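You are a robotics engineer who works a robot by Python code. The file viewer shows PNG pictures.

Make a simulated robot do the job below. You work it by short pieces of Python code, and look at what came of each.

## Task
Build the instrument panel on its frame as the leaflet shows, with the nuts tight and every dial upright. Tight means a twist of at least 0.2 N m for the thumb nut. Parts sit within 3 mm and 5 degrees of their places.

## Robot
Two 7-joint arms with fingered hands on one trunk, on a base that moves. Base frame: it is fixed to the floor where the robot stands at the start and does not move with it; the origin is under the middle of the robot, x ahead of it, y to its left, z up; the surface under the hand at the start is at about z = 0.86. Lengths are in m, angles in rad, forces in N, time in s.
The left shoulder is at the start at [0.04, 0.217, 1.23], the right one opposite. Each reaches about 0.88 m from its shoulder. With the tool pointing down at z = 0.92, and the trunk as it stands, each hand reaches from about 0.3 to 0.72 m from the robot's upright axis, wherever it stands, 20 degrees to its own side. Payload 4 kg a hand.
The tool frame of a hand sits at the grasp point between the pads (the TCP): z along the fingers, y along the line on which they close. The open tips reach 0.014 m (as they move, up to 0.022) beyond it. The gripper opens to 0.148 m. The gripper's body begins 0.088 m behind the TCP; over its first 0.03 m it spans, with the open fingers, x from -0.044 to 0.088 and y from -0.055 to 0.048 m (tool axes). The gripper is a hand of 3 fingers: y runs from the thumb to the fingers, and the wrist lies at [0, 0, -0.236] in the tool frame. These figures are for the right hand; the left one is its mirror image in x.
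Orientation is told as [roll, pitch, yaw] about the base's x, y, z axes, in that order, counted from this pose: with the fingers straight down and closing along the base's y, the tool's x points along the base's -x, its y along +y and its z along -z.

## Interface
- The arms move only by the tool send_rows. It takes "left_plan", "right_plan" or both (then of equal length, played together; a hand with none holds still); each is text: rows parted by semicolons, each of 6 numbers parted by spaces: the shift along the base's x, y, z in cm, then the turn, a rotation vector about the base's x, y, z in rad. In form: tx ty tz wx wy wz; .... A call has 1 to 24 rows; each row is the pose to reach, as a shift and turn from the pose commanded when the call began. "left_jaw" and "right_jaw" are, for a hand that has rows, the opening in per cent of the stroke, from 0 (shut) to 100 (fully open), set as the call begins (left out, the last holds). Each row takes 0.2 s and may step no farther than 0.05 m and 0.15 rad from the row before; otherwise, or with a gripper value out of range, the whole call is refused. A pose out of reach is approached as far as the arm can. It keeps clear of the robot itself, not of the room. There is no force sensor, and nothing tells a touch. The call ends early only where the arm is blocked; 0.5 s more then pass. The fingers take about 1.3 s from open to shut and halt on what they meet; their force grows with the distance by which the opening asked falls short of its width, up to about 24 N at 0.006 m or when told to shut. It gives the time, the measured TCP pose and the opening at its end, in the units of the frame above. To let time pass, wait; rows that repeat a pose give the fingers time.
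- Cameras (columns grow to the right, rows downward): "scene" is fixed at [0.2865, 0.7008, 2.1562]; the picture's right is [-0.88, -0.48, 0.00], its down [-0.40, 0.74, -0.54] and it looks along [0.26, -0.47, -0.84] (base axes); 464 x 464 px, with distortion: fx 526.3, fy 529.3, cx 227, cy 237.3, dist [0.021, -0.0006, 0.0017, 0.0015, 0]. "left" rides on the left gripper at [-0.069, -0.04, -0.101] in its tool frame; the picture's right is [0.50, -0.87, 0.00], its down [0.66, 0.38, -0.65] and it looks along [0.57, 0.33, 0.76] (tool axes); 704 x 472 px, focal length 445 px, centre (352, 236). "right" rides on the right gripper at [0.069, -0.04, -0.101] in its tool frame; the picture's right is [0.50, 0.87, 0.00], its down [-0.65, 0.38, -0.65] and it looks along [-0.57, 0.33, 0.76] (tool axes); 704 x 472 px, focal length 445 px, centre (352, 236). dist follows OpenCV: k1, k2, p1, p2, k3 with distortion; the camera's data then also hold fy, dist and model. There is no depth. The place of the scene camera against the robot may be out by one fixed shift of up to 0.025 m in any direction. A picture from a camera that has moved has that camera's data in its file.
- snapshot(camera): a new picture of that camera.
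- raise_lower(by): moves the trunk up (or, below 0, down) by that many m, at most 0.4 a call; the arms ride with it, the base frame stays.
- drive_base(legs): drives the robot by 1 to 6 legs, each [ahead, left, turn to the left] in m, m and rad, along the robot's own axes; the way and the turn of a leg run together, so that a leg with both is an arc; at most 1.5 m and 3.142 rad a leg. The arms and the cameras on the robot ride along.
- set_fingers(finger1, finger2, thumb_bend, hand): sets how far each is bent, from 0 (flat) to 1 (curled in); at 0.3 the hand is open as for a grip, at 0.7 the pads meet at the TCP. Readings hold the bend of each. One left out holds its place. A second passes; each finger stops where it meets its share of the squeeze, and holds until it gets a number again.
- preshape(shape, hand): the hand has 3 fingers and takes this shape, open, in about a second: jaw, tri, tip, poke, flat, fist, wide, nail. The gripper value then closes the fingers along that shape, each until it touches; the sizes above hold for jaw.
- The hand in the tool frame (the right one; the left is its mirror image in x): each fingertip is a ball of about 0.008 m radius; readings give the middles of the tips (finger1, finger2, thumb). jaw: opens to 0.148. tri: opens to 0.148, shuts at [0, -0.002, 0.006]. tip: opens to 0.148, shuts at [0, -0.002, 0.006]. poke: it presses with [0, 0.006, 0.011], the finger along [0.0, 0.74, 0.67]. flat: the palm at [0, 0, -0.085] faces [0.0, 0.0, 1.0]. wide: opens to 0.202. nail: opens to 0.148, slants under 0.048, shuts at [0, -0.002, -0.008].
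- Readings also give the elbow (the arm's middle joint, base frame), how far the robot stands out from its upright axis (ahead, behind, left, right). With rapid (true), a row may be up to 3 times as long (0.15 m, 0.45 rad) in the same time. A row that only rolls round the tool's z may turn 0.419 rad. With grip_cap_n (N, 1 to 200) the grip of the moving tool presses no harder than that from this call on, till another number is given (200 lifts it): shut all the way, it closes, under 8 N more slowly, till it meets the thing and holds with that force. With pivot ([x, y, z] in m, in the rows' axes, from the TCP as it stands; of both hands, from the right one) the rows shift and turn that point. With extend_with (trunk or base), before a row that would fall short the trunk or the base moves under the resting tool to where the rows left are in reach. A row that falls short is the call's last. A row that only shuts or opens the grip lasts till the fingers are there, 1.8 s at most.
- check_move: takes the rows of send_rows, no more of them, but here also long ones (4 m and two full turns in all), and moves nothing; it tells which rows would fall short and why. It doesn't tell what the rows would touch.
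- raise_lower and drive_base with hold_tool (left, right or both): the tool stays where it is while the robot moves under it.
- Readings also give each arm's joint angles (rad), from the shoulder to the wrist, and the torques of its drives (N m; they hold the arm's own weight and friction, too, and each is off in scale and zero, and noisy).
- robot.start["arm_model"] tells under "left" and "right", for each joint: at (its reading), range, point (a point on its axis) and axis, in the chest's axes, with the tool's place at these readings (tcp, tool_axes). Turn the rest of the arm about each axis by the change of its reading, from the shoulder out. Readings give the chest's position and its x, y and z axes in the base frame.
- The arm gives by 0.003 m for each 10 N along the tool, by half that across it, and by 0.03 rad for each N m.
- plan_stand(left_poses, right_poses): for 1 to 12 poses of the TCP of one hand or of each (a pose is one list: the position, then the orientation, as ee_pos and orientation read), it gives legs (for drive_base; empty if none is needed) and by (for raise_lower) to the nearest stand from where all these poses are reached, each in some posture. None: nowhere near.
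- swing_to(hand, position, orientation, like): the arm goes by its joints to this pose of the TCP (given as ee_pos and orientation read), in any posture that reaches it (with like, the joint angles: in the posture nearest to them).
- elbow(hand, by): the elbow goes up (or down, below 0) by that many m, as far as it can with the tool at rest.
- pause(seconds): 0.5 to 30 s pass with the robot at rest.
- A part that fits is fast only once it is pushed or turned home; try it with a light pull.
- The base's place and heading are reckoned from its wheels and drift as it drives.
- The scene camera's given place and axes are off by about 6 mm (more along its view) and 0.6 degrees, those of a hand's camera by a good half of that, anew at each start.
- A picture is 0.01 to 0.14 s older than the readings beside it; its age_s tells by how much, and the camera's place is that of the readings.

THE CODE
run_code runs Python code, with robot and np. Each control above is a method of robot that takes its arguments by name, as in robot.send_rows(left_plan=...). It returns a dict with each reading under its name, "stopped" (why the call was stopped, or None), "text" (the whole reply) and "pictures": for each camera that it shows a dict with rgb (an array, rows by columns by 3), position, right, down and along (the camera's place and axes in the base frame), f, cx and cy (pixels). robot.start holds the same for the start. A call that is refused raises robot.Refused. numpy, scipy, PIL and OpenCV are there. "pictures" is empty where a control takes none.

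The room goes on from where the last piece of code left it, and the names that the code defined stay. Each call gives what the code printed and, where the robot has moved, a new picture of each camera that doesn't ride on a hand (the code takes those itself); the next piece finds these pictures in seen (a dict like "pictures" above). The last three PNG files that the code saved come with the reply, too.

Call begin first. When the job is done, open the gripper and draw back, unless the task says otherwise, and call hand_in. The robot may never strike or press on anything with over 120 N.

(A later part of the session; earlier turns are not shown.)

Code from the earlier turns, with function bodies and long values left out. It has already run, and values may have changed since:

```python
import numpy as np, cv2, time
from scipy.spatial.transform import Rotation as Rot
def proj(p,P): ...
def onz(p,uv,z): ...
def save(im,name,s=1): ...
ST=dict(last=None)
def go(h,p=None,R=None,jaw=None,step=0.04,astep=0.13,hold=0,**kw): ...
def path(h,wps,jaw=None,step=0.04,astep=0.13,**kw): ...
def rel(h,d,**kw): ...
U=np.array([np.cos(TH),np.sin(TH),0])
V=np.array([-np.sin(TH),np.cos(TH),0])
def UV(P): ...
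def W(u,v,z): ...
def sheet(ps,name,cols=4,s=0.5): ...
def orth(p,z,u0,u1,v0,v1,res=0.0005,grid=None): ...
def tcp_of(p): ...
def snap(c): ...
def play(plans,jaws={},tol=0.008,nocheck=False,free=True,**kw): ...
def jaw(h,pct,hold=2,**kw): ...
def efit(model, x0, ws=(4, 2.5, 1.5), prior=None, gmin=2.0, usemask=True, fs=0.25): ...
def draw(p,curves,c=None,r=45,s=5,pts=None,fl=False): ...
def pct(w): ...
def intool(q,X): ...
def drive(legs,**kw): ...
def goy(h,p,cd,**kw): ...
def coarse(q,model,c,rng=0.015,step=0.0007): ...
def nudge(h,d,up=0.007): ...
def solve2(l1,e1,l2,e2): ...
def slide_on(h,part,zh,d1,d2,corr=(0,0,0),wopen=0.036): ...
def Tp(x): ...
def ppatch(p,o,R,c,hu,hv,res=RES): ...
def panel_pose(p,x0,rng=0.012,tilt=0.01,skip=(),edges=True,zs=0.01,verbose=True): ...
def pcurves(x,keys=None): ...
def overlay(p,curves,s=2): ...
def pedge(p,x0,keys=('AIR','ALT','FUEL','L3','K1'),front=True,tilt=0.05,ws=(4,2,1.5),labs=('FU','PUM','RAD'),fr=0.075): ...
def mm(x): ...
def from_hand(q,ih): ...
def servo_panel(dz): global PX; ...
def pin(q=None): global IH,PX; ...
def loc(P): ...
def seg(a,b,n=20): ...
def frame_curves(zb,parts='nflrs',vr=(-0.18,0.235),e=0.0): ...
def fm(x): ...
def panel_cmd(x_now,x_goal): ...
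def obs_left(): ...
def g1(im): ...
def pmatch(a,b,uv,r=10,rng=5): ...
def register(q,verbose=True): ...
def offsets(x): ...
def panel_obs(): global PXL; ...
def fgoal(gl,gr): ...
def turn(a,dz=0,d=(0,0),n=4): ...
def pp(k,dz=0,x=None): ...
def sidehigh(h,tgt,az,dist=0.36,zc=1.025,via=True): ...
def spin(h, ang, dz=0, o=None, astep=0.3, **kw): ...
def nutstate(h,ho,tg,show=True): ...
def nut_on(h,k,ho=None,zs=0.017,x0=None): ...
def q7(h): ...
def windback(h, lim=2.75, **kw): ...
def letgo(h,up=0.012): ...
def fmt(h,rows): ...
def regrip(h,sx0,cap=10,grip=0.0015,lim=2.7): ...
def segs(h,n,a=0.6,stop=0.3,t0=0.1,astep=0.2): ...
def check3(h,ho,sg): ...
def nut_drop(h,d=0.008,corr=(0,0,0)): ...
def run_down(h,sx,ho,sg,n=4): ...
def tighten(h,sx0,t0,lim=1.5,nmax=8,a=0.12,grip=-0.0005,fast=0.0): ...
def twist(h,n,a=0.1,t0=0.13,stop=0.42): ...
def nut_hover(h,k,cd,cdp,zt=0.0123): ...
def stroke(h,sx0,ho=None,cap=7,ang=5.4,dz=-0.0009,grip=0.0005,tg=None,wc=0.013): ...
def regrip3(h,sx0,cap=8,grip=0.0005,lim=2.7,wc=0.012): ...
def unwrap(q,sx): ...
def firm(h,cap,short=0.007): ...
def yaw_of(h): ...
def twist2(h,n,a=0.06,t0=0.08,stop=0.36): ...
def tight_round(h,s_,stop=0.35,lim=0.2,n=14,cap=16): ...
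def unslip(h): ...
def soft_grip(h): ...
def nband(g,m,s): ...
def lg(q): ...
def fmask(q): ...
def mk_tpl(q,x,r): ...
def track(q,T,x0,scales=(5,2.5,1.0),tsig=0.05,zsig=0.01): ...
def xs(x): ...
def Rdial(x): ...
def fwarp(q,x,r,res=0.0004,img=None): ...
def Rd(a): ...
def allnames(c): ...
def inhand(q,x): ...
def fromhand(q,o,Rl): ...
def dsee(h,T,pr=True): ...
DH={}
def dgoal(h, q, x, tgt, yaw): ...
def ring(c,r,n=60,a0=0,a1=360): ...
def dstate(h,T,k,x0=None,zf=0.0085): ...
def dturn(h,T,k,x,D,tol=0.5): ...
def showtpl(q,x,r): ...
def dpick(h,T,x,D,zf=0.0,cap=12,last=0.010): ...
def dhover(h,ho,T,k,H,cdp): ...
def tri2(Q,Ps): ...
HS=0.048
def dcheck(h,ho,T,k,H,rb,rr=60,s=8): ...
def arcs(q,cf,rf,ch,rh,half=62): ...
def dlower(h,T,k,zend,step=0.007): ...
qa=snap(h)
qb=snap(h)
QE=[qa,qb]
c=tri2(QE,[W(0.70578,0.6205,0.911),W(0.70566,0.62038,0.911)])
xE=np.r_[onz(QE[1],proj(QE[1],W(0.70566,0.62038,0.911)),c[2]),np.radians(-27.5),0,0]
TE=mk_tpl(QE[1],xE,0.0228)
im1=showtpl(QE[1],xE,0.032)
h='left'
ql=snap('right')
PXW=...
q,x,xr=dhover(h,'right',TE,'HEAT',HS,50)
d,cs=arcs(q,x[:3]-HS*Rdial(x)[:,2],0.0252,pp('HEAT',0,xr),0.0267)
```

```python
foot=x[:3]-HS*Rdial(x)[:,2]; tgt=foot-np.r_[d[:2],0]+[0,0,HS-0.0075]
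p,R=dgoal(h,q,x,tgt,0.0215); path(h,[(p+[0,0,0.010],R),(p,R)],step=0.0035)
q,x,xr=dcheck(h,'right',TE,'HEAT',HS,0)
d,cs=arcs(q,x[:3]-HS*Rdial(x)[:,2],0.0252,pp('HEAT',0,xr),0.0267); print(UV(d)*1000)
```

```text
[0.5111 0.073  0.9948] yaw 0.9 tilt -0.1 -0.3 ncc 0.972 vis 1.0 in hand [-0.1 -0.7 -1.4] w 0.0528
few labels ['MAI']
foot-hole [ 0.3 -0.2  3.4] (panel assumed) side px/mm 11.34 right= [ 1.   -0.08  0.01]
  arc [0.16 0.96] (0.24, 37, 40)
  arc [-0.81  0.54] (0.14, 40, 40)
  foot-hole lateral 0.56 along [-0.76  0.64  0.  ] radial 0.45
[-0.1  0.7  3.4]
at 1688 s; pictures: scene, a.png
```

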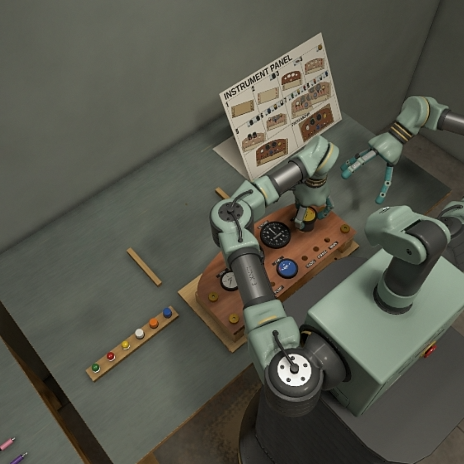

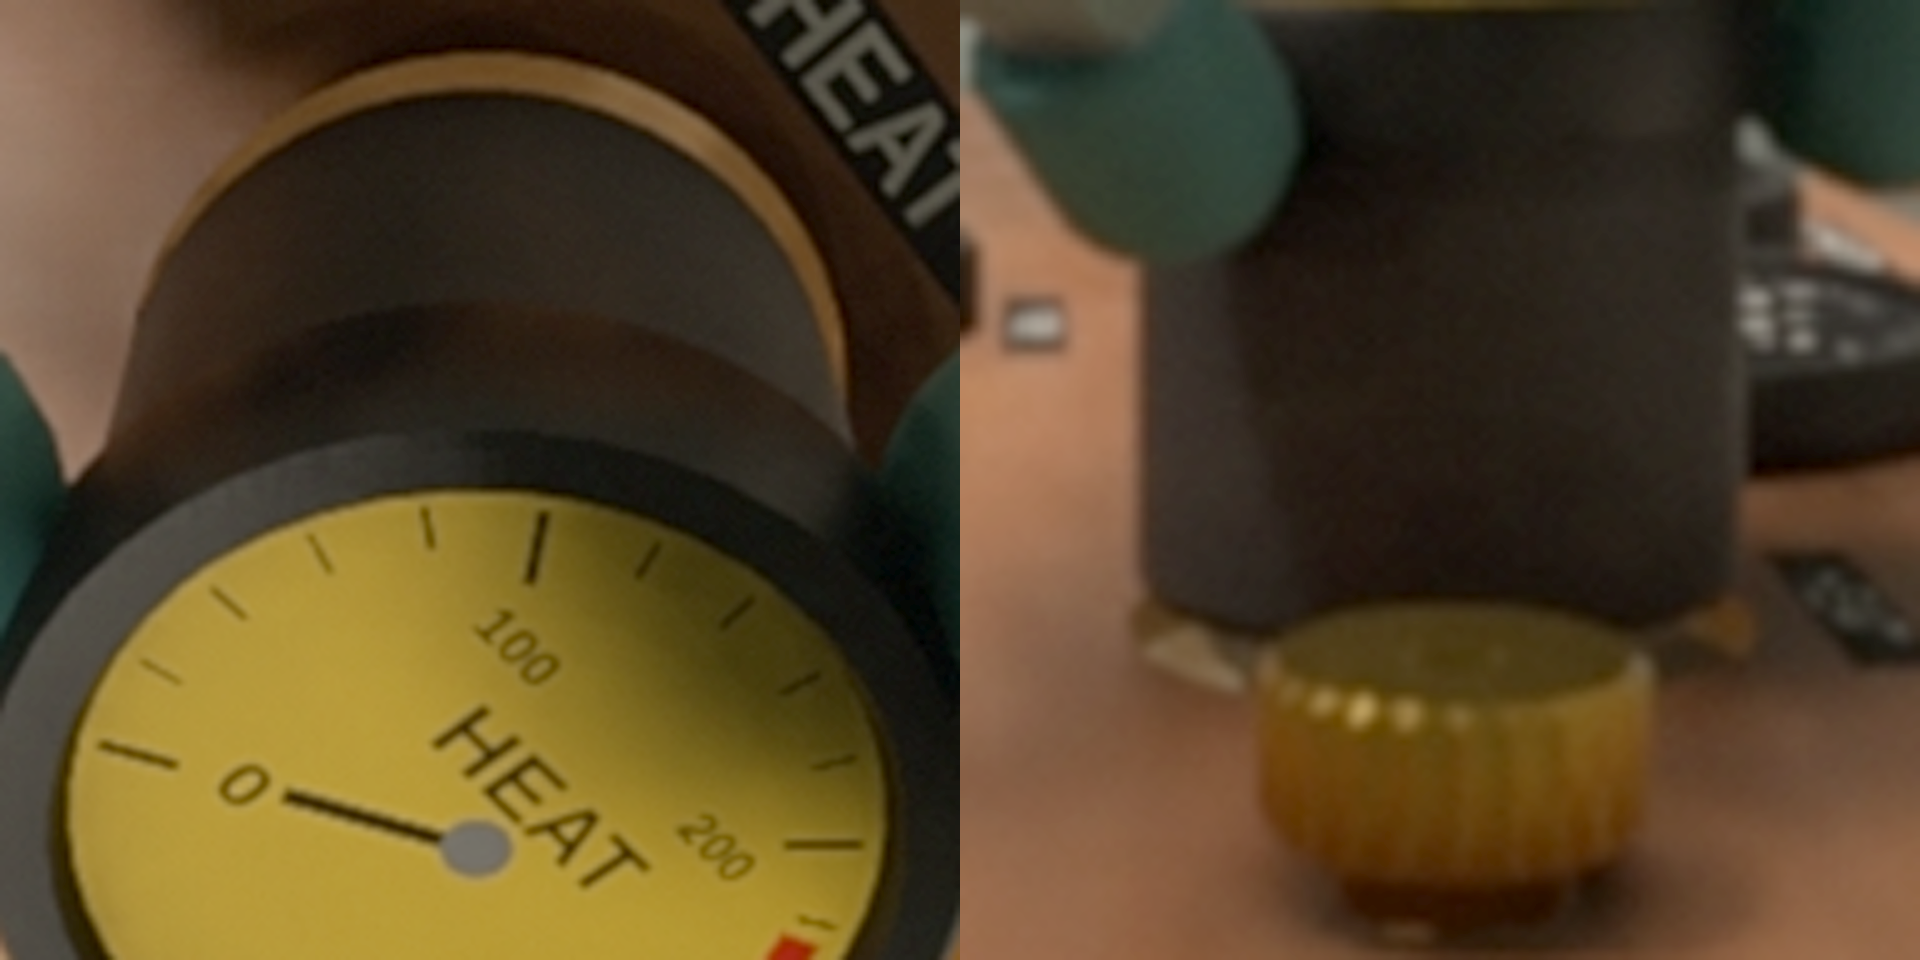

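```python
nudge(h,W(0.0002,-0.0005,0))
q,x=dlower(h,TE,'HEAT',0.9428+0.0158)
ql0=snap('right')
jaw(h,pct(0.067),hold=3); rel(h,[0,0,0.02],step=0.005)
q,x,xr=dstate(h,TE,'HEAT')
ql=snap('right'); sheet([draw(ql0,[],proj(ql,pp('HEAT',0.01)),80,6,fl=True),draw(q,[],(352,200),200,2.4),draw(ql,[],proj(ql,pp('HEAT',0.01)),80,6,fl=True)],'a',3,0.6)
```

```text
[0.5112 0.0715 0.9886] yaw 0.9 tilt -0.2 -0.2 ncc 0.954 vis 1.0 in hand [ 0.  -0.6 -1.2] w 0.0528
    lag 1.4 tilt in hand 0.1 [17.29, -1.85, 5.65, 0.82, -0.18, 0.03, 0.21]
[0.51   0.0719 0.9819] yaw 0.0 tilt -0.7 0.1 ncc 0.972 vis 1.0 in hand [-0.6 -0.8 -1.4] w 0.0529
    lag 1.5 tilt in hand 0.8 [17.2, -1.44, 5.53, 1.04, -0.16, 0.03, 0.18]
[0.5114 0.0723 0.9737] yaw 1.0 tilt -0.4 0.0 ncc 0.972 vis 1.0 in hand [-0.3 -0.8 -1.6] w 0.053
    lag 0.1 tilt in hand 0.4 [17.1, -1.97, 5.44, 1.52, -0.17, 0.06, 0.19]
[0.5115 0.0716 0.9661] yaw 1.3 tilt -0.0 0.1 ncc 0.971 vis 1.0 in hand [ 0.3 -0.7 -1.4] w 0.0516
    lag -0.3 tilt in hand 0.4 [17.59, -1.94, 5.54, 1.0, -0.09, 0.04, 0.15]
[0.5111 0.0718 0.9593] yaw 0.2 tilt -0.3 -0.1 ncc 0.971 vis 1.0 in hand [-0.  -0.9 -1.3] w 0.0504
    lag -0.6 tilt in hand 0.2 [17.31, -2.0, 5.56, 1.39, -0.14, 0.04, 0.21]
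few labels ['MAI']
HEAT offset [ 0.4 -0.8  6.8] yaw vs panel -1.7 (panel 1.3 False) [0.5113 0.0723 0.9502] yaw -0.5 tilt -0.0 -0.0 ncc 0.984 vis 1.0
at 1699 s; pictures: scene, a.png
```

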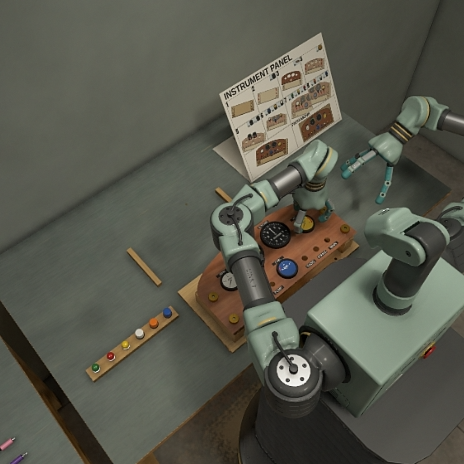

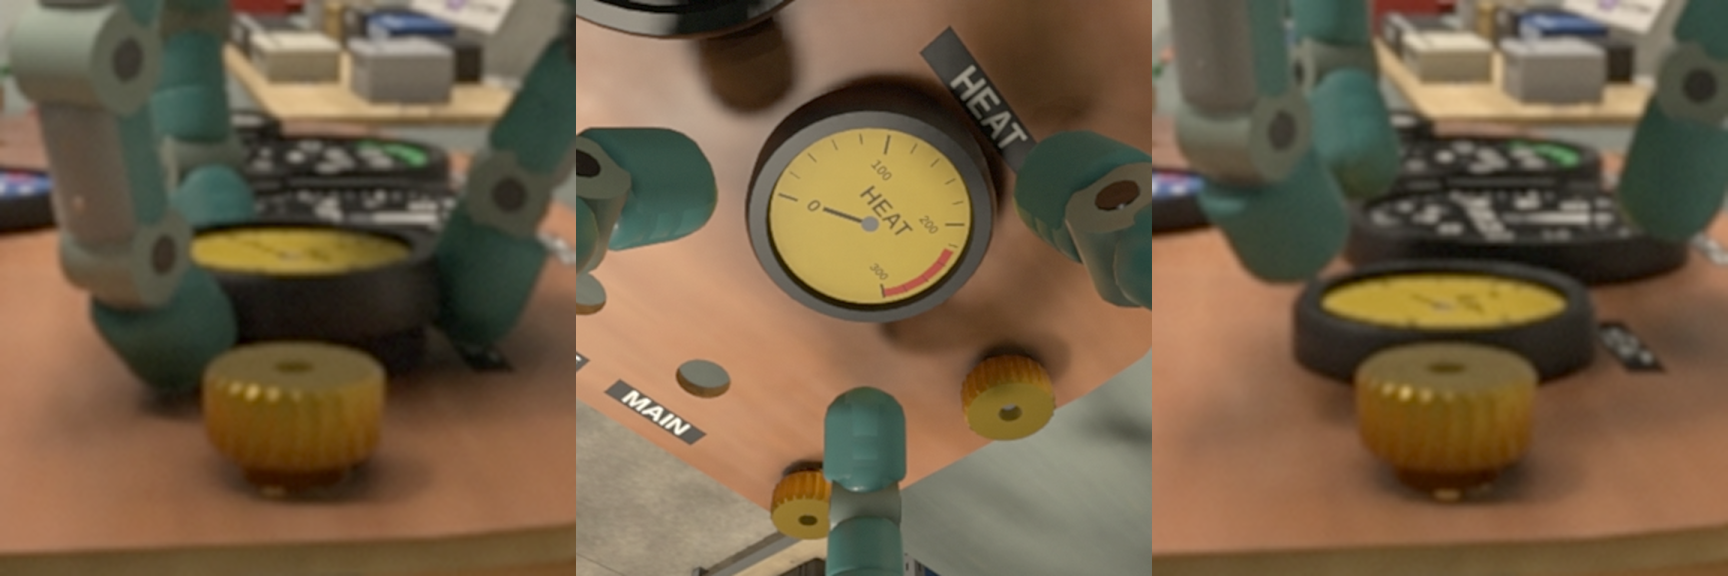

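```python
def dturn(h,T,k,x,D,tol=0.5,zt=0.9580):
    q,x,xr=dstate(h,T,k,x); goal=xr[3]
    d=x[:3]-tcp_of(q)[0]; rel(h,[d[0],d[1],zt-tcp_of(q)[0][2]],step=0.004,free=False)
    q=snap(h); x=track(q,T,x); DH[h]=inhand(q,x)
    for w_ in [D+0.002,D-0.002,D-0.006]: jaw(h,pct(w_),hold=3,grip_cap_n=7)
    q=snap(h); x=track(q,T,x)
    for i in range(12):
        e=goal-x[3]; print('  err %.1f'%np.degrees(-e),'w',ST['last'][h+'_width'],track.ncc)
        if abs(np.degrees(e))<tol or track.ncc<0.6: break
        play({h:spin(h,np.clip(e,-0.03,0.03) if abs(e)>0.012 else np.sign(e)*0.012,astep=0.015)},free=False); q=snap(h); x=track(q,T,x)
    jaw(h,pct(D+0.008),hold=3); rel(h,[0,0,0.02],step=0.005)
    return dstate(h,T,k,x)
q,x,xr=dturn(h,TE,'HEAT',x,0.060,zt=0.9575)
```

```text
few labels ['MAI']
HEAT offset [ 0.4 -0.8  6.8] yaw vs panel -1.7 (panel 1.3 False) [0.5113 0.0723 0.9502] yaw -0.5 tilt -0.0 -0.0 ncc 0.984 vis 1.0
  err -1.5 w 0.0558 0.977
  err -0.7 w 0.0547 0.974
  err -0.2 w 0.0542 0.977
few labels ['MAI']
HEAT offset [ 0.4 -2.   8.1] yaw vs panel 0.2 (panel 1.3 False) [0.5114 0.0712 0.9515] yaw 1.4 tilt -0.2 0.1 ncc 0.986 vis 1.0
at 1708 s; pictures: scene
```

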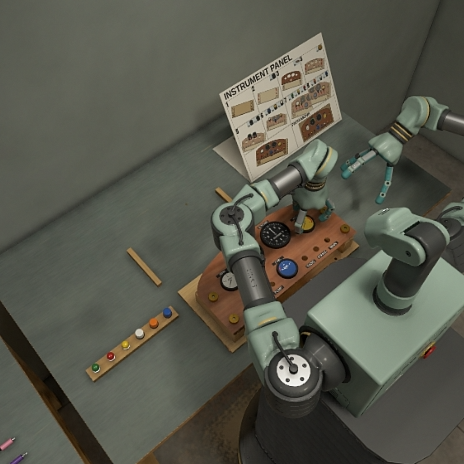

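```python
h='left'
rel(h,[0,0,0.10],step=0.025)
goy(h,W(0.50,0.62,1.08),120,step=0.04,jaw=pct(0.10)); goy(h,W(0.555,0.695,0.96),180,step=0.02)
qa=snap(h)
go(h,W(0.555,0.56,0.96),step=0.03); qc=snap(h)
go(h,W(0.45,0.63,0.96),step=0.03); go(h,W(0.42,0.63,0.90),step=0.02); qb=snap(h)
print(q7(h))
save(draw(qb,[],(352,236),352,2,fl=True)[232:1176],'a')
sheet([orth(qa,0.897,0.52,0.60,0.63,0.77,res=0.00016,grid=0.02),orth(qc,0.897,0.52,0.60,0.49,0.63,res=0.00016,grid=0.02)],'b',2,1)
```

```text
2.517
at 1721 s; pictures: scene, a.png, b.png
```

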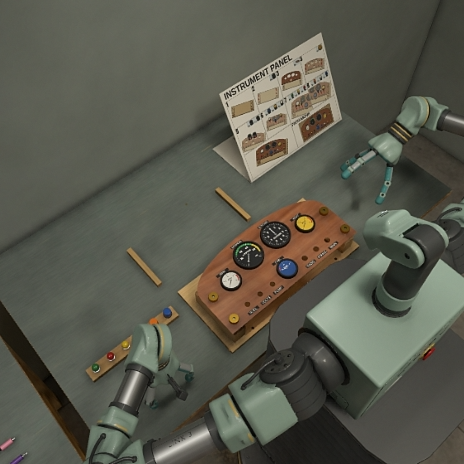

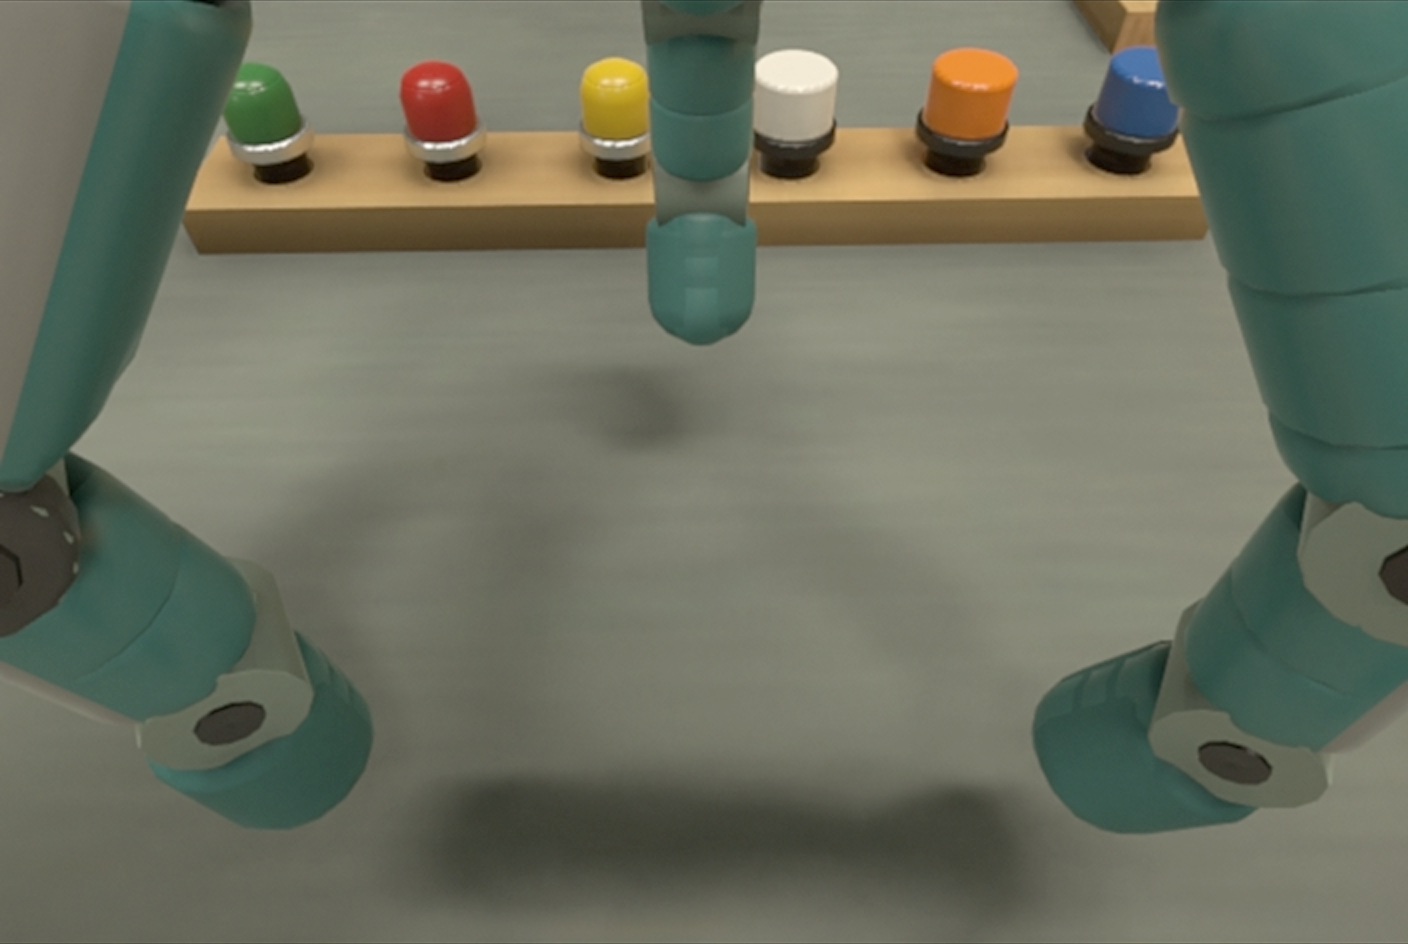

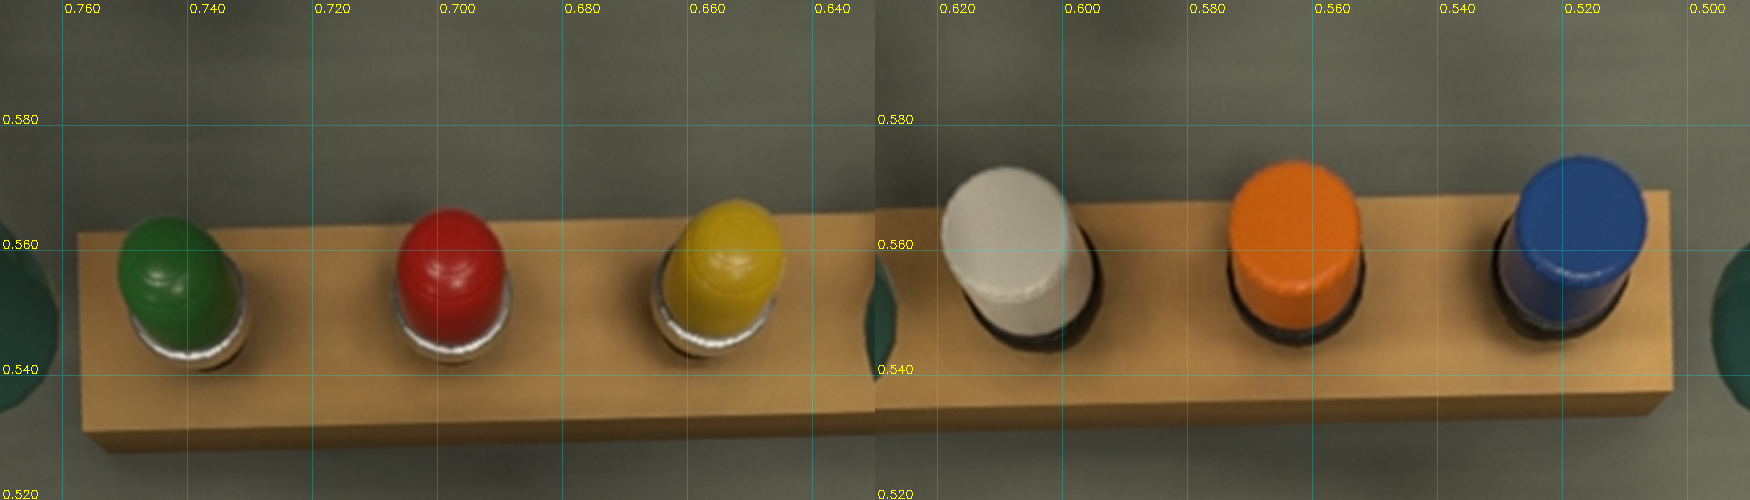

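```python
def prof(q,c,pts):
    # outline of a turned part: rings at (r,z) over the base point c
    return [ring(c+[0,0,z],r,36) for r,z in pts]
LP=[(0.0065,0.0),(0.010,0.0),(0.010,0.004),(0.0085,0.004),(0.0085,0.015),(0.004,0.021)]
KP=[(0.0075,0.0),(0.012,0.0),(0.012,0.004),(0.0105,0.004),(0.0105,0.019)]
cl=W(0.5595,0.6983,0.878); ck=W(0.5625,0.5628,0.878)
sheet([draw(qb,prof(qb,cl,LP),proj(qb,cl+[0,0,0.006]),40,10,fl=True),draw(qa,prof(qa,cl,LP),proj(qa,cl+[0,0,0.006]),40,10,fl=True),draw(qb,prof(qb,ck,KP),proj(qb,ck+[0,0,0.006]),40,10,fl=True),draw(qc,prof(qc,ck,KP),proj(qc,ck+[0,0,0.006]),40,10,fl=True)],'a',2,0.9)
```

```text
at 1721 s; pictures: a.png
```

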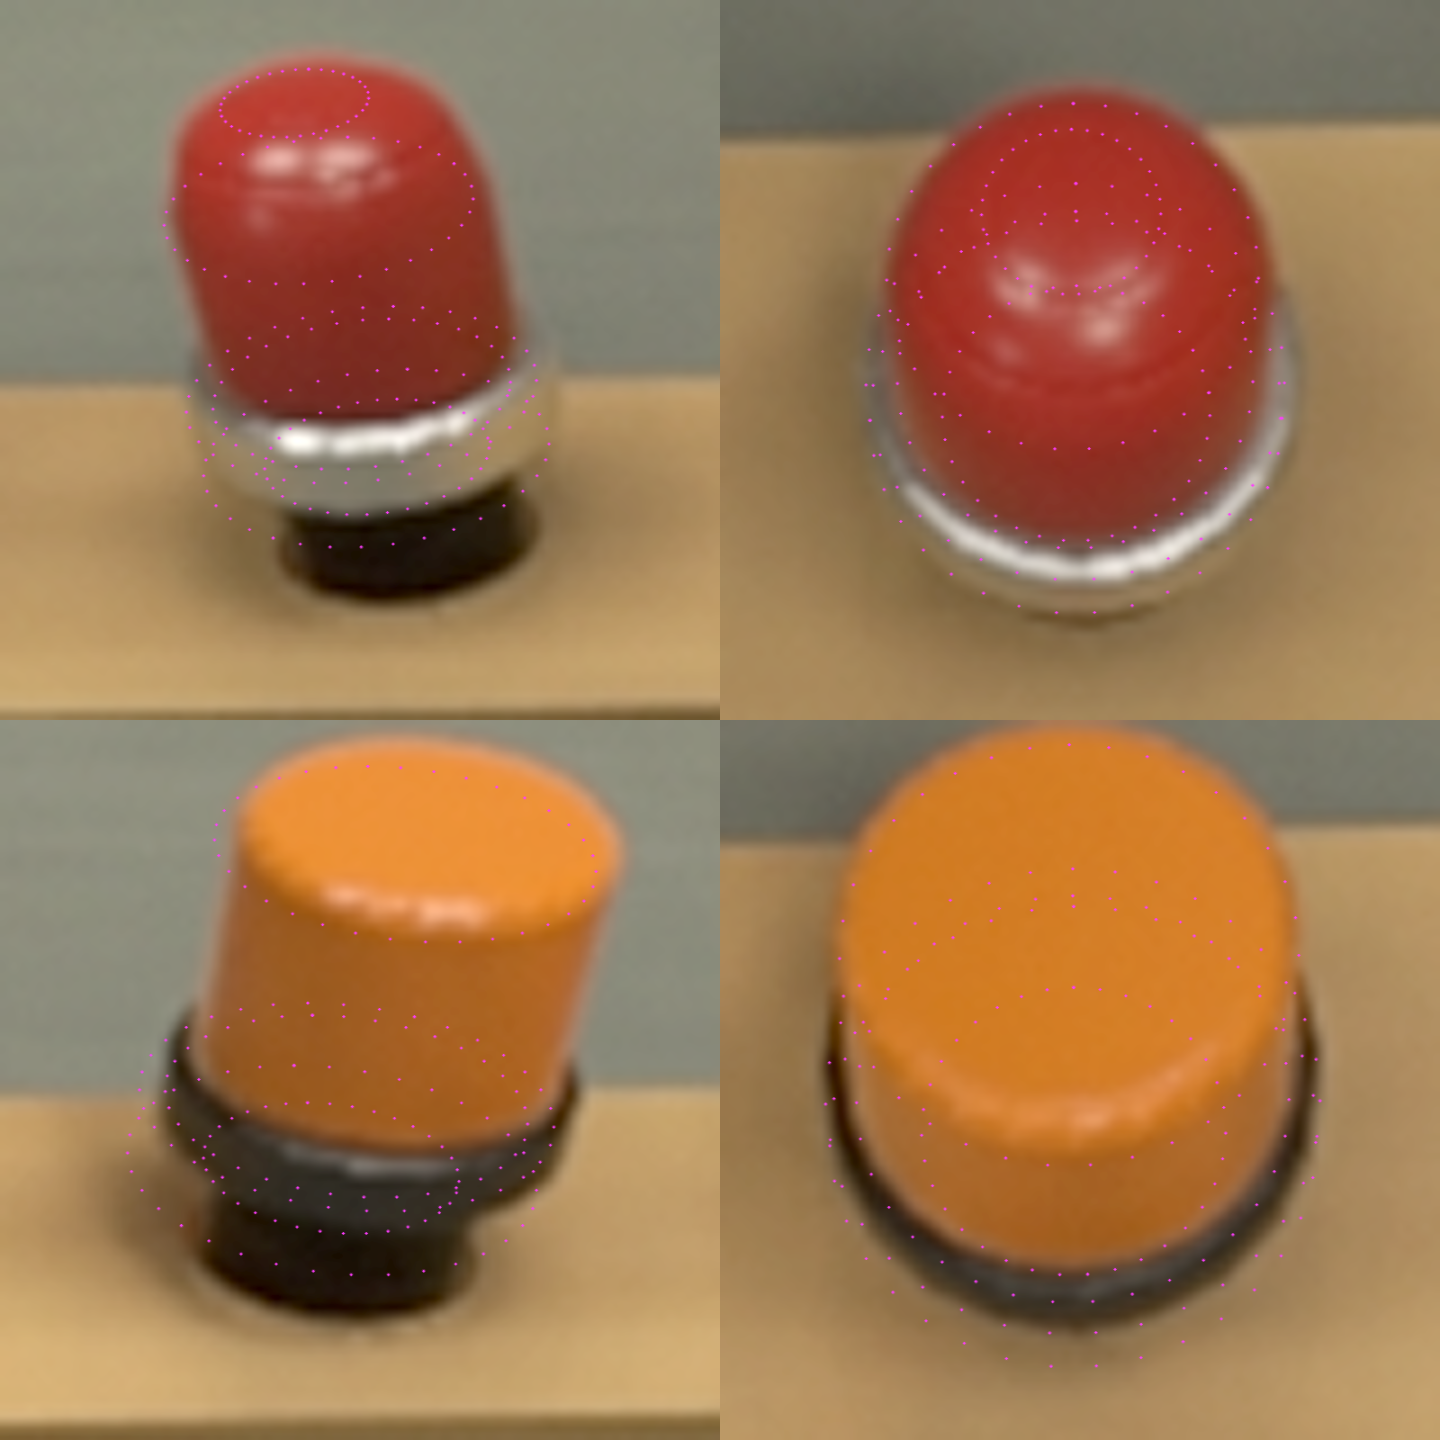

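```python
def frame_of(x): return Rot.from_rotvec(x[3]*U+x[4]*V).as_matrix() if len(x)>3 else np.eye(3)
def turned(q,x,G,parts=('head','junction','ring')):
    # x: base point (underside of the ring) and tilt; G: r,z0,a,b (head radius, start of rounding, rounding radial/vertical), rr (ring), rs,ls (stem)
    c=np.array(x[:3]); R=frame_of(x); C=R.T@(np.array(q['position'])-c); rho=np.hypot(*C[:2]); a0=np.arctan2(C[1],C[0]); out=[]
    P=lambda r,ph,z: c+np.c_[r*np.cos(a0+ph),r*np.sin(a0+ph),z+0*ph]@R.T
    r,z0,a,b=G['r'],G['z0'],G['a'],G['b']
    if 'head' in parts:
        ph=np.arccos(r/rho); zs=np.linspace(0.0055,z0,10); phs=np.linspace(ph+0.02,2*np.pi-ph-0.02,34)
        # rounding: for each azimuth the profile angle t whose normal is square to the ray
        ts=np.linspace(0,np.pi/2,200)[:,None]; rr=r-a+a*np.cos(ts); zz=z0+b*np.sin(ts); f=np.cos(ts)/a*(rho*np.cos(phs)-rr)+np.sin(ts)/b*(C[2]-zz)
        t=np.array([np.interp(0,np.maximum.accumulate(f[:,i]),ts[:,0]) for i in range(len(phs))])
        out+=[P(r,np.full(10,ph),zs),P(r-a+a*np.cos(t),phs,z0+b*np.sin(t)),P(r,np.full(10,-ph),zs)]
    if 'junction' in parts: out.append(P(r,np.radians(np.linspace(-60,60,16)),0.004))
    if 'ring' in parts: out.append(P(G['rr'],np.radians(np.linspace(-45,45,14)),0.0003))
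    if 'stem' in parts:
        ph=np.arccos(G['rs']/rho); zs=np.linspace(-G['ls']+0.0015,-G['ls']+0.005,4); out+=[P(G['rs'],np.full(4,ph),zs),P(G['rs'],np.full(4,-ph),zs),P(G['rs']-0.0003,np.radians(np.linspace(-70,70,16)),-G['ls'])]
    return [(q,p) for p in out]
GL=dict(r=0.0085,z0=0.016,a=0.0085,b=0.005,rr=0.010,rs=0.0063,ls=0.018); GK=dict(r=0.0103,z0=0.018,a=0.0015,b=0.0015,rr=0.0116,rs=0.0072,ls=0.018)
def mL(y): G=dict(GL,r=y[3],a=y[3],z0=y[4],b=y[5]); return turned(qa,y[:3],G,('head','junction'))+turned(qb,y[:3],G,('head','junction'))
y=efit(mL,np.r_[cl+[0,0,0.002],0.0085,0.016,0.005],usemask=False); print(UV(y[:3]),y[3:],efit.q); ims=[draw(qq,[P for q_,P in mL(y) if q_ is qq],proj(qq,y[:3]+[0,0,0.006]),40,10,fl=True) for qq in (qa,qb)]; yl=y
def mK(y): G=dict(GK,r=y[3],z0=y[4]); return turned(qc,y[:3],G,('head','junction'))+turned(qb,y[:3],G,('head','junction'))
y=efit(mK,np.r_[ck+[0,0,0.002],0.0103,0.018],usemask=False); print(UV(y[:3]),y[3:],efit.q); ims+=[draw(qq,[P for q_,P in mK(y) if q_ is qq],proj(qq,y[:3]+[0,0,0.006]),40,10,fl=True) for qq in (qc,qb)]; yk=y
sheet(ims,'a',2,0.8)
```

```text
[0.5598 0.6979 0.8803] [0.00884015 0.01008201 0.00989016] (0.23, 126, 140)
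[0.5628 0.5623 0.8814] [0.01096381 0.01601002] (0.29, 115, 140)
at 1721 s; pictures: a.png
```

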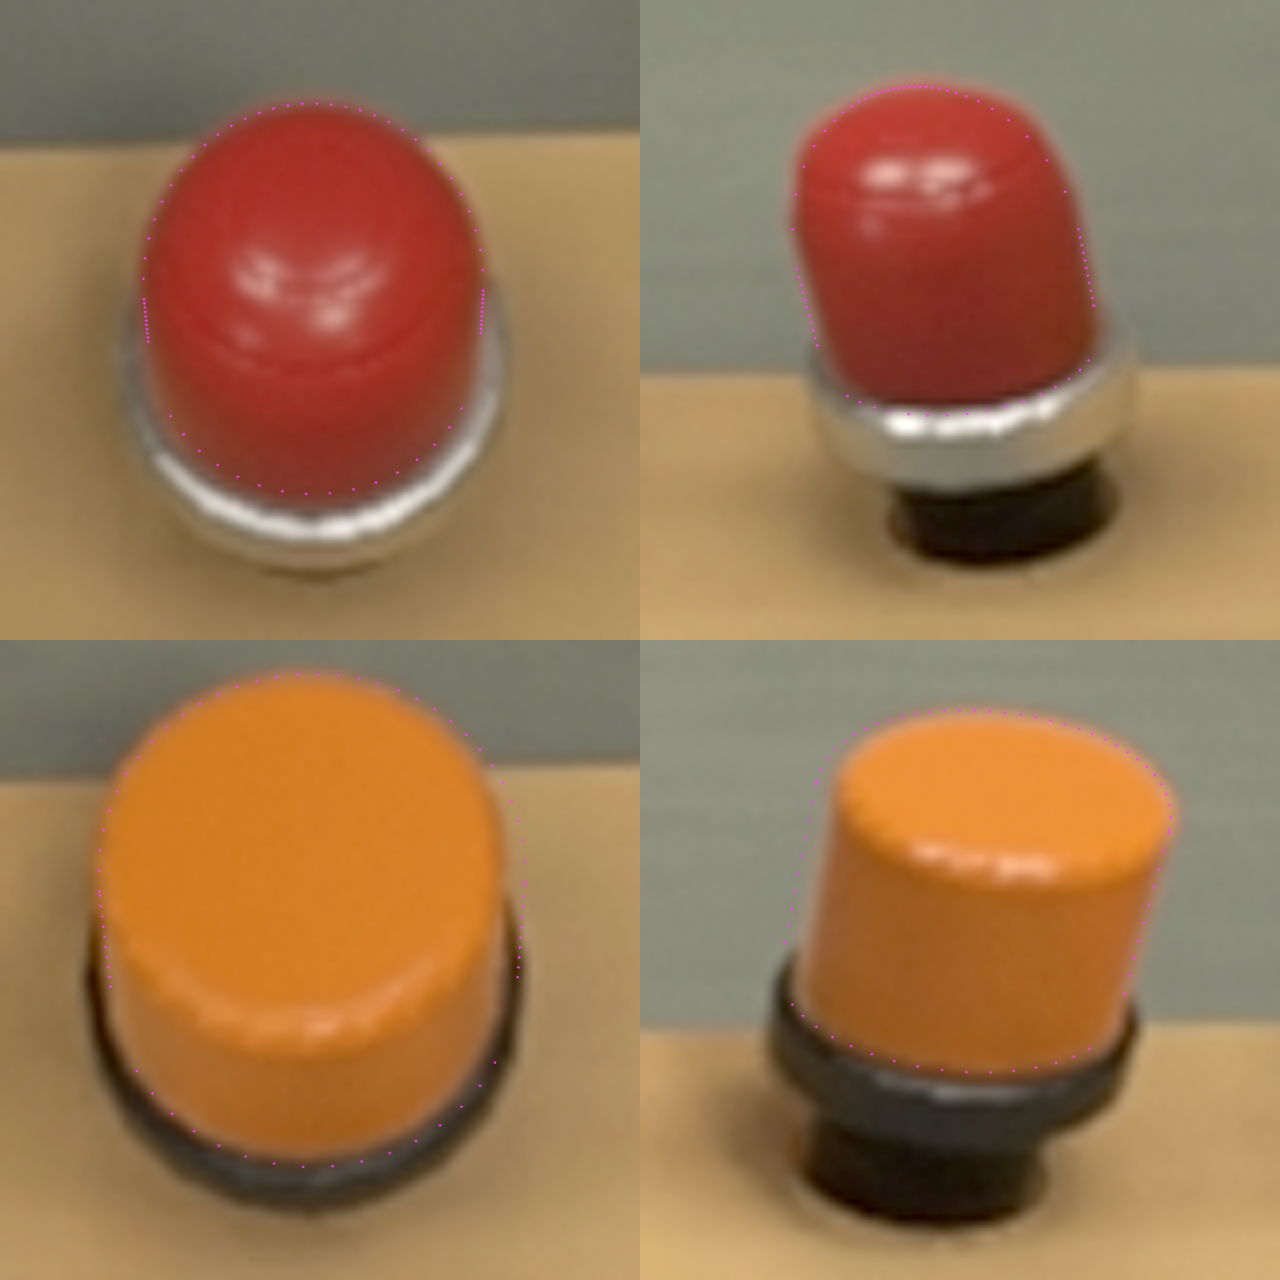

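```python
def mL(y): G=dict(GL,r=y[4],a=y[5],z0=y[6],b=y[7]); return turned(qa,np.r_[y[:2],0.880],G,('head','junction'))+turned(qb,np.r_[y[2:4],0.880],G,('head','junction'))
y=efit(mL,np.r_[yl[:2],yl[:2],0.0085,0.006,0.0155,0.005],ws=(3,2,1.5),usemask=False); print(y[4:],efit.q); ims=[draw(qq,[P for q_,P in mL(y) if q_ is qq],proj(qq,yl[:3]+[0,0,0.006]),40,10,fl=True) for qq in (qa,qb)]; y1=y
def mK(y): G=dict(GK,r=y[4],z0=y[5]); return turned(qc,np.r_[y[:2],0.880],G,('head','junction'))+turned(qb,np.r_[y[2:4],0.880],G,('head','junction'))
y=efit(mK,np.r_[ck[:2]+0.0005*U[:2],yk[:2]-0.0005*V[:2],0.0102,0.018],ws=(2.5,2,1.5),usemask=False); print(y[4:],efit.q); ims+=[draw(qq,[P for q_,P in mK(y) if q_ is qq],proj(qq,yk[:3]+[0,0,0.006]),40,10,fl=True) for qq in (qc,qb)]; y2=y
sheet(ims,'a',4,0.55)
h='left'
go(h,W(0.44,0.66,0.98),step=0.03); goy(h,W(0.5585,0.743,0.96),30,step=0.03,jaw=pct(0.030)); go(h,W(0.5585,0.743,0.93),step=0.01)
q=snap(h); save(draw(q,[],(352,200),200,2),'b')
```

```text
[0.0087178  0.0632301  0.01460856 0.01175218] (0.13, 140, 140)
[0.01054326 0.01686838] (0.22, 138, 140)
at 1728 s; pictures: scene, a.png, b.png
```

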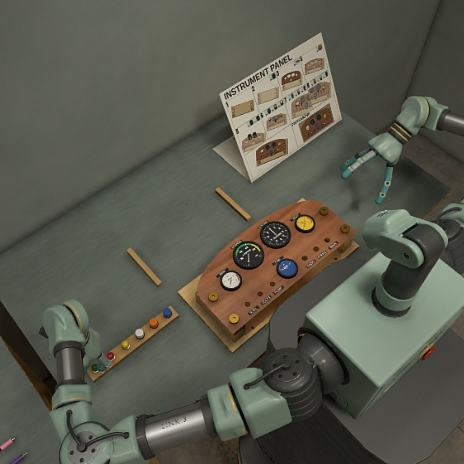

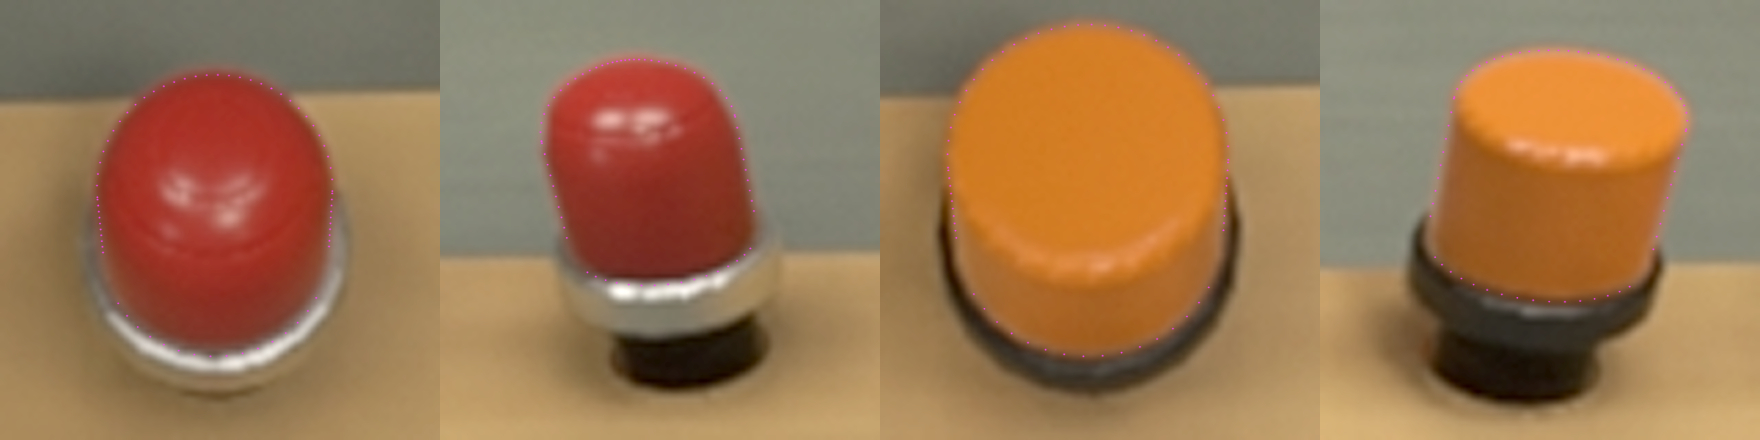

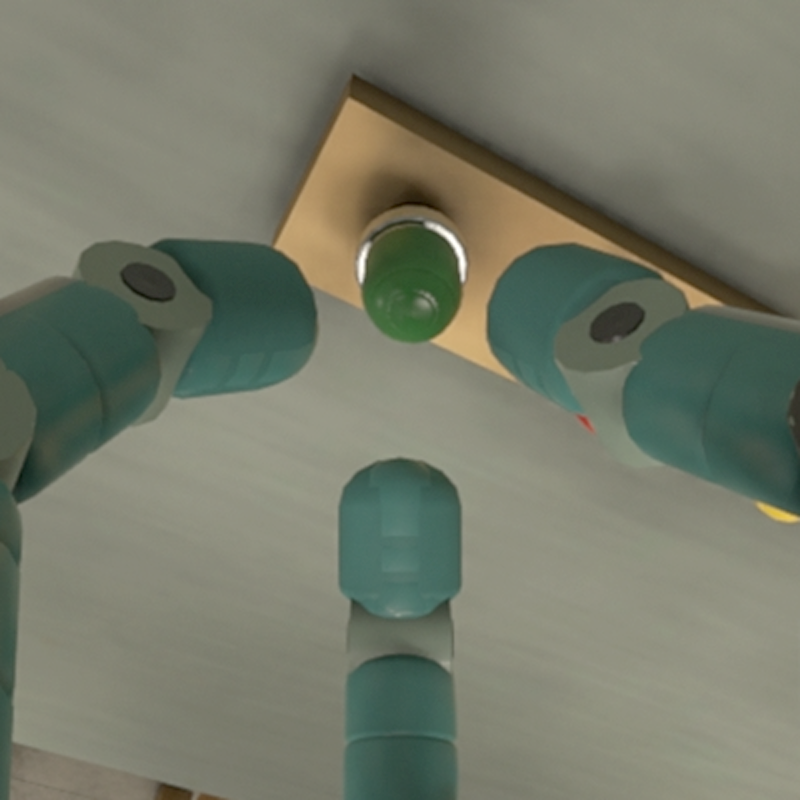

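```python
GL.update(r=0.0087,a=0.0632,z0=0.0146,b=0.01175); GK.update(r=0.0105,z0=0.0169)
def rloc(q,c,G,rng=0.004):
    m=lambda c_: turned(q,c_,G,('head','junction'))
    c1=coarse(q,m,np.array(c),rng=rng,step=0.0005); s=coarse.s
    y=efit(lambda y: m(np.r_[y,c[2]]),np.array(c1[:2]),ws=(3,2,1.5),gmin=0.8,usemask=False); c2=np.r_[y,c[2]]
    print('part',UV(c2),'rel',(intool(q,c2)*1000).round(1),efit.q,s); return c2
c=rloc(q,W(0.5585,0.743,0.880),GL)
im0=draw(q,[P for _,P in turned(q,c,GL)],proj(q,c),60,6)
d=c-tcp_of(q)[0]; rel(h,[d[0],d[1],d[2]+0.036],step=0.008)
q=snap(h); c=rloc(q,c,GL,0.002); im1=draw(q,[P for _,P in turned(q,c,GL)],proj(q,c),60,6)
sheet([im0,im1],'a',2,1)
```

```text
part [0.5574 0.7421 0.88  ] rel [ 2.  -1.2 50.1] (0.31, 68, 70) 0.185
part [0.556  0.7423 0.88  ] rel [ 0.   0.4 35.4] (0.35, 68, 70) 0.193
at 1729 s; pictures: scene, a.png
```

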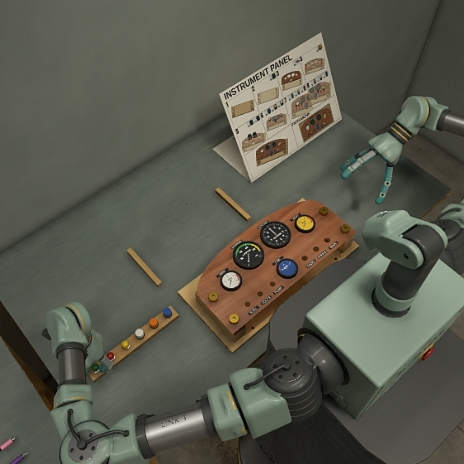

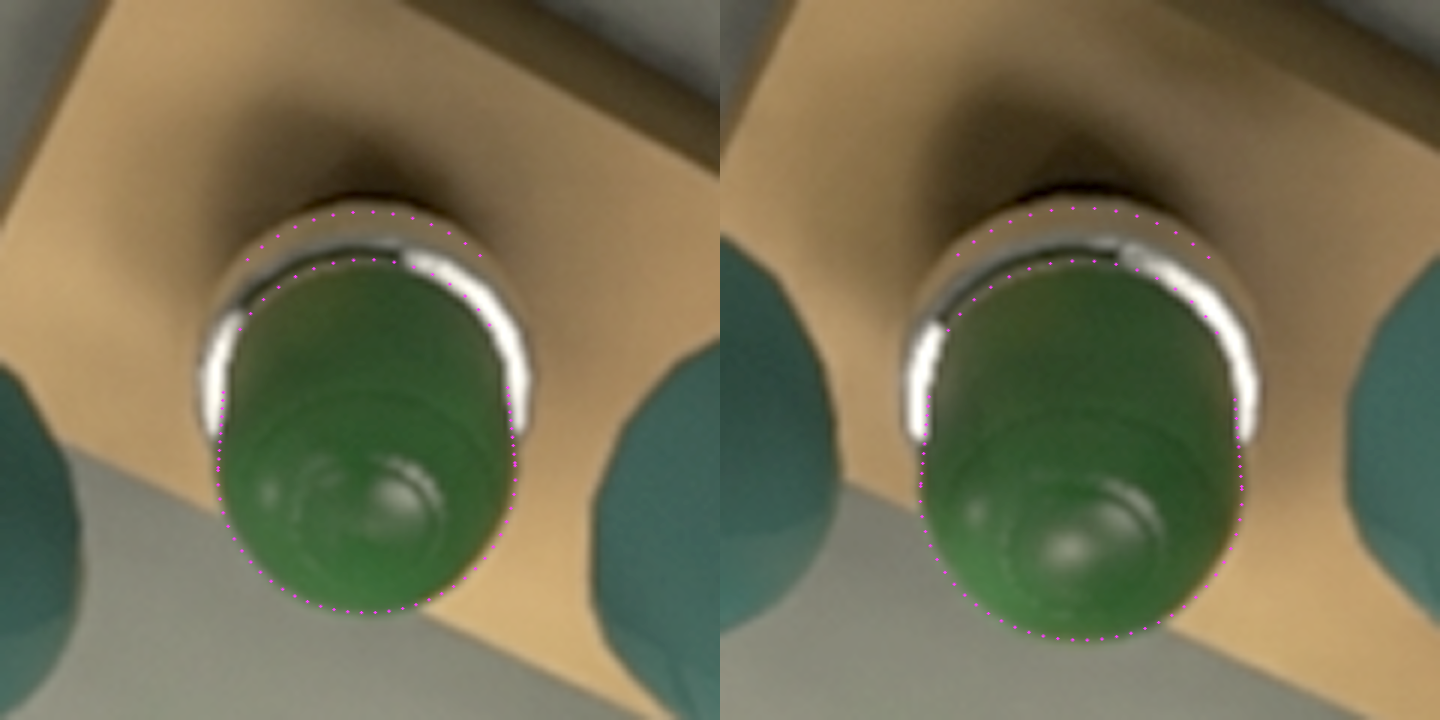

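```python
HP={}
def hloc(h,G,parts=('head','junction'),pr=True):
    q=snap(h); p,R=tcp_of(q); c=p+R@HP[h]
    m=lambda c_: turned(q,c_,G,parts)
    y=efit(lambda y: m(np.r_[y,c[2]]),c[:2],ws=(5,3,2,1.5),gmin=0.8,usemask=False); c=np.r_[y,c[2]]
    if pr: print('held',(intool(q,c)*1000).round(1),efit.q,'w',ST['last'][h+'_width'],np.array(ST['last'][h+'_fingertips']).ravel()*1000)
    return q,c
def rgrip(h,q,c,G,zg=0.016,cap=7):
    d=c-tcp_of(q)[0]; rel(h,[d[0],d[1],d[2]+zg],step=0.004)
    q=snap(h); c=rloc(q,c,G,0.002); o=intool(q,c); assert np.hypot(*o[:2])<0.002; HP[h]=o; D=2*G['r']
    for w_,c_ in [(D+0.005,5),(D,5),(D-0.005,cap),(D-0.012,cap)]:
        jaw(h,pct(w_),hold=3,grip_cap_n=c_); q,c=hloc(h,G)
    HP[h]=intool(q,c); return q,c
q,c=rgrip(h,q,c,GL); im0=draw(q,[P for _,P in turned(q,c,GL)],(352,160),90,4)
rel(h,[0,0,0.006],step=0.002); q,c=hloc(h,GL); im1=draw(q,[P for _,P in turned(q,c,GL)],(352,160),90,4)
sheet([im0,im1],'a',2,1)
```

```text
part [0.5545 0.7418 0.88  ] rel [ 0.5  0.4 17.2] (0.37, 57, 70) 0.194
held [ 1.3  0.9 17.2] (0.35, 69, 70) w 0.0227 [-16.    9.4   6.5  16.    8.9   4.5  -0.3 -19.    6.2]
held [ 2.1  0.4 17.2] (0.62, 57, 70) w 0.0189 [-12.8   7.1   4.3  12.8   8.    5.5   0.  -15.1   5.4]
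held [ 2.2  0.5 17.2] (0.37, 49, 70) w 0.0189 [-12.    7.2   5.3  13.2   7.5   4.7   0.  -15.1   5.4]
held [ 2.4  0.3 17.2] (0.39, 52, 70) w 0.0187 [-12.    7.2   5.3  13.2   7.5   4.7   0.  -15.1   5.4]
held [ 2.4  0.4 17.2] (0.33, 50, 70) w 0.0187 [-12.    7.2   5.3  13.2   7.5   4.7   0.  -15.1   5.4]
at 1736 s; pictures: scene, a.png
```

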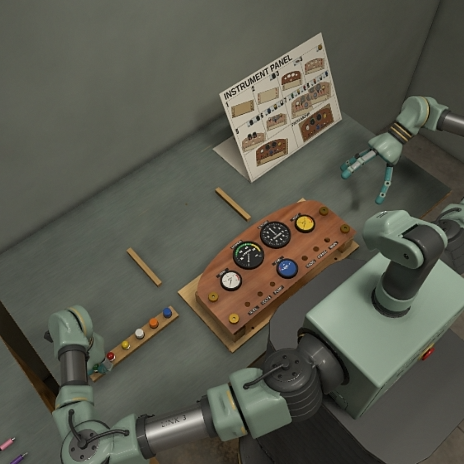

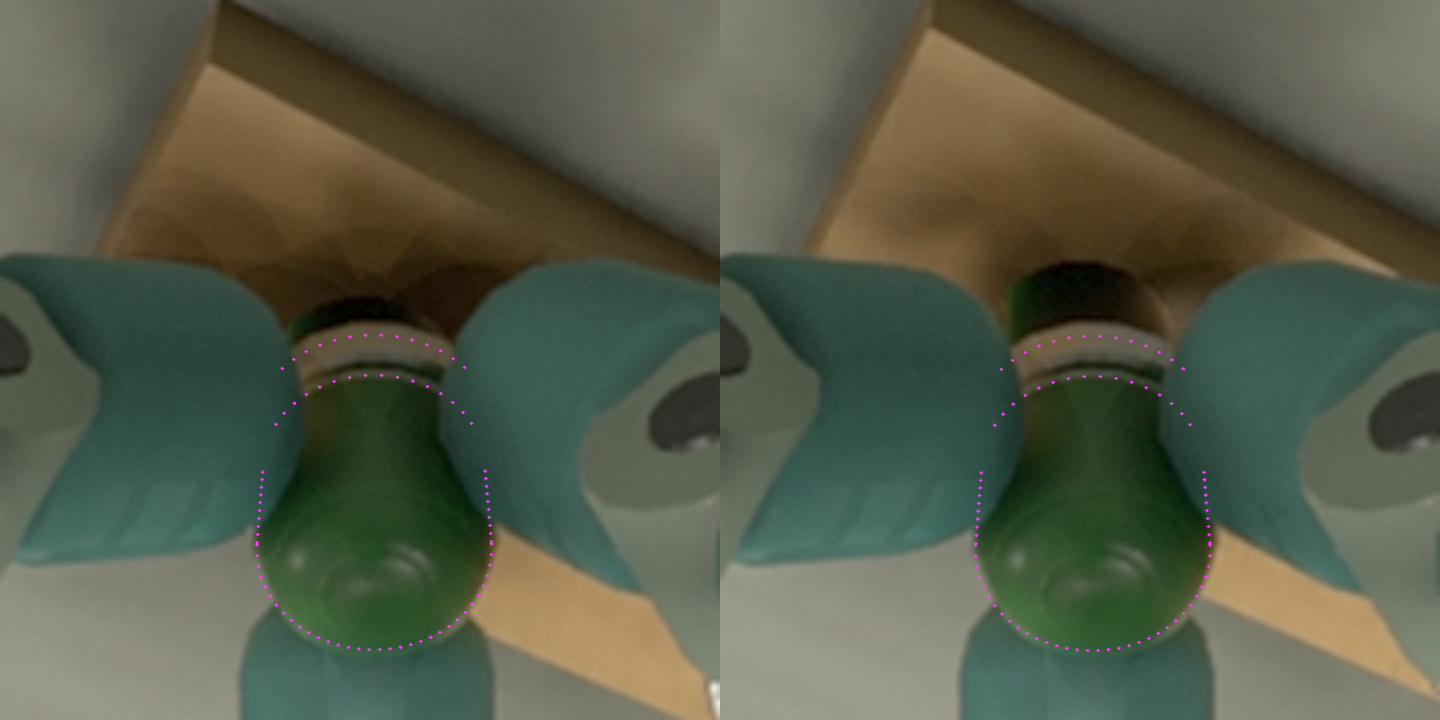

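```python
HP[h]=np.array([0.0005,0,0.0145])
rel(h,[0,0,0.022],step=0.003); rel(h,[0,0,0.04],step=0.01); q,c=hloc(h,GL)
im0=draw(q,[P for _,P in turned(q,c,GL,('head','junction','ring','stem'))],(352,160),90,5)
rel(h,[0,0,0.07],step=0.02)
rel('right',[0,0,0.08],step=0.03)
sidehigh('right',pp('L3',0.0),-88,dist=0.28,zc=1.08)
goy(h,pp('L3',0.075),30,step=0.03)
q,c=hloc(h,GL); xr=panel_pose(q,PXW,rng=0.006,tilt=0.002)
ql=snap('right'); 
sheet([im0,draw(ql,[P for _,P in turned(ql,c,GL,('head','junction','ring','stem'))],proj(ql,c),45,10,fl=True)],'a',2,1); save(draw(ql,[],(352,236),236,2,fl=True),'b')
```

```text
held [ 0.4 -0.9 14.5] (0.3, 49, 70) w 0.0191 [-12.    7.2   5.3  12.7   7.9   3.9   0.  -15.1   5.4]
observer tips [[0.365, 0.092, 1.039], [0.433, 0.175, 1.132], [0.507, 0.097, 1.04]]
held [ 0.9 -0.9 14.5] (0.19, 43, 70) w 0.019 [-12.    7.2   5.1  13.2   6.6   4.4   0.  -15.1   5.4]
labels ['FU', 'FU2', 'VOL'] rms 0.01 pose [ 0.4605  0.2089  0.9415  0.0211 -0.0004  0.0004]
at 1752 s; pictures: scene, a.png, b.png
```

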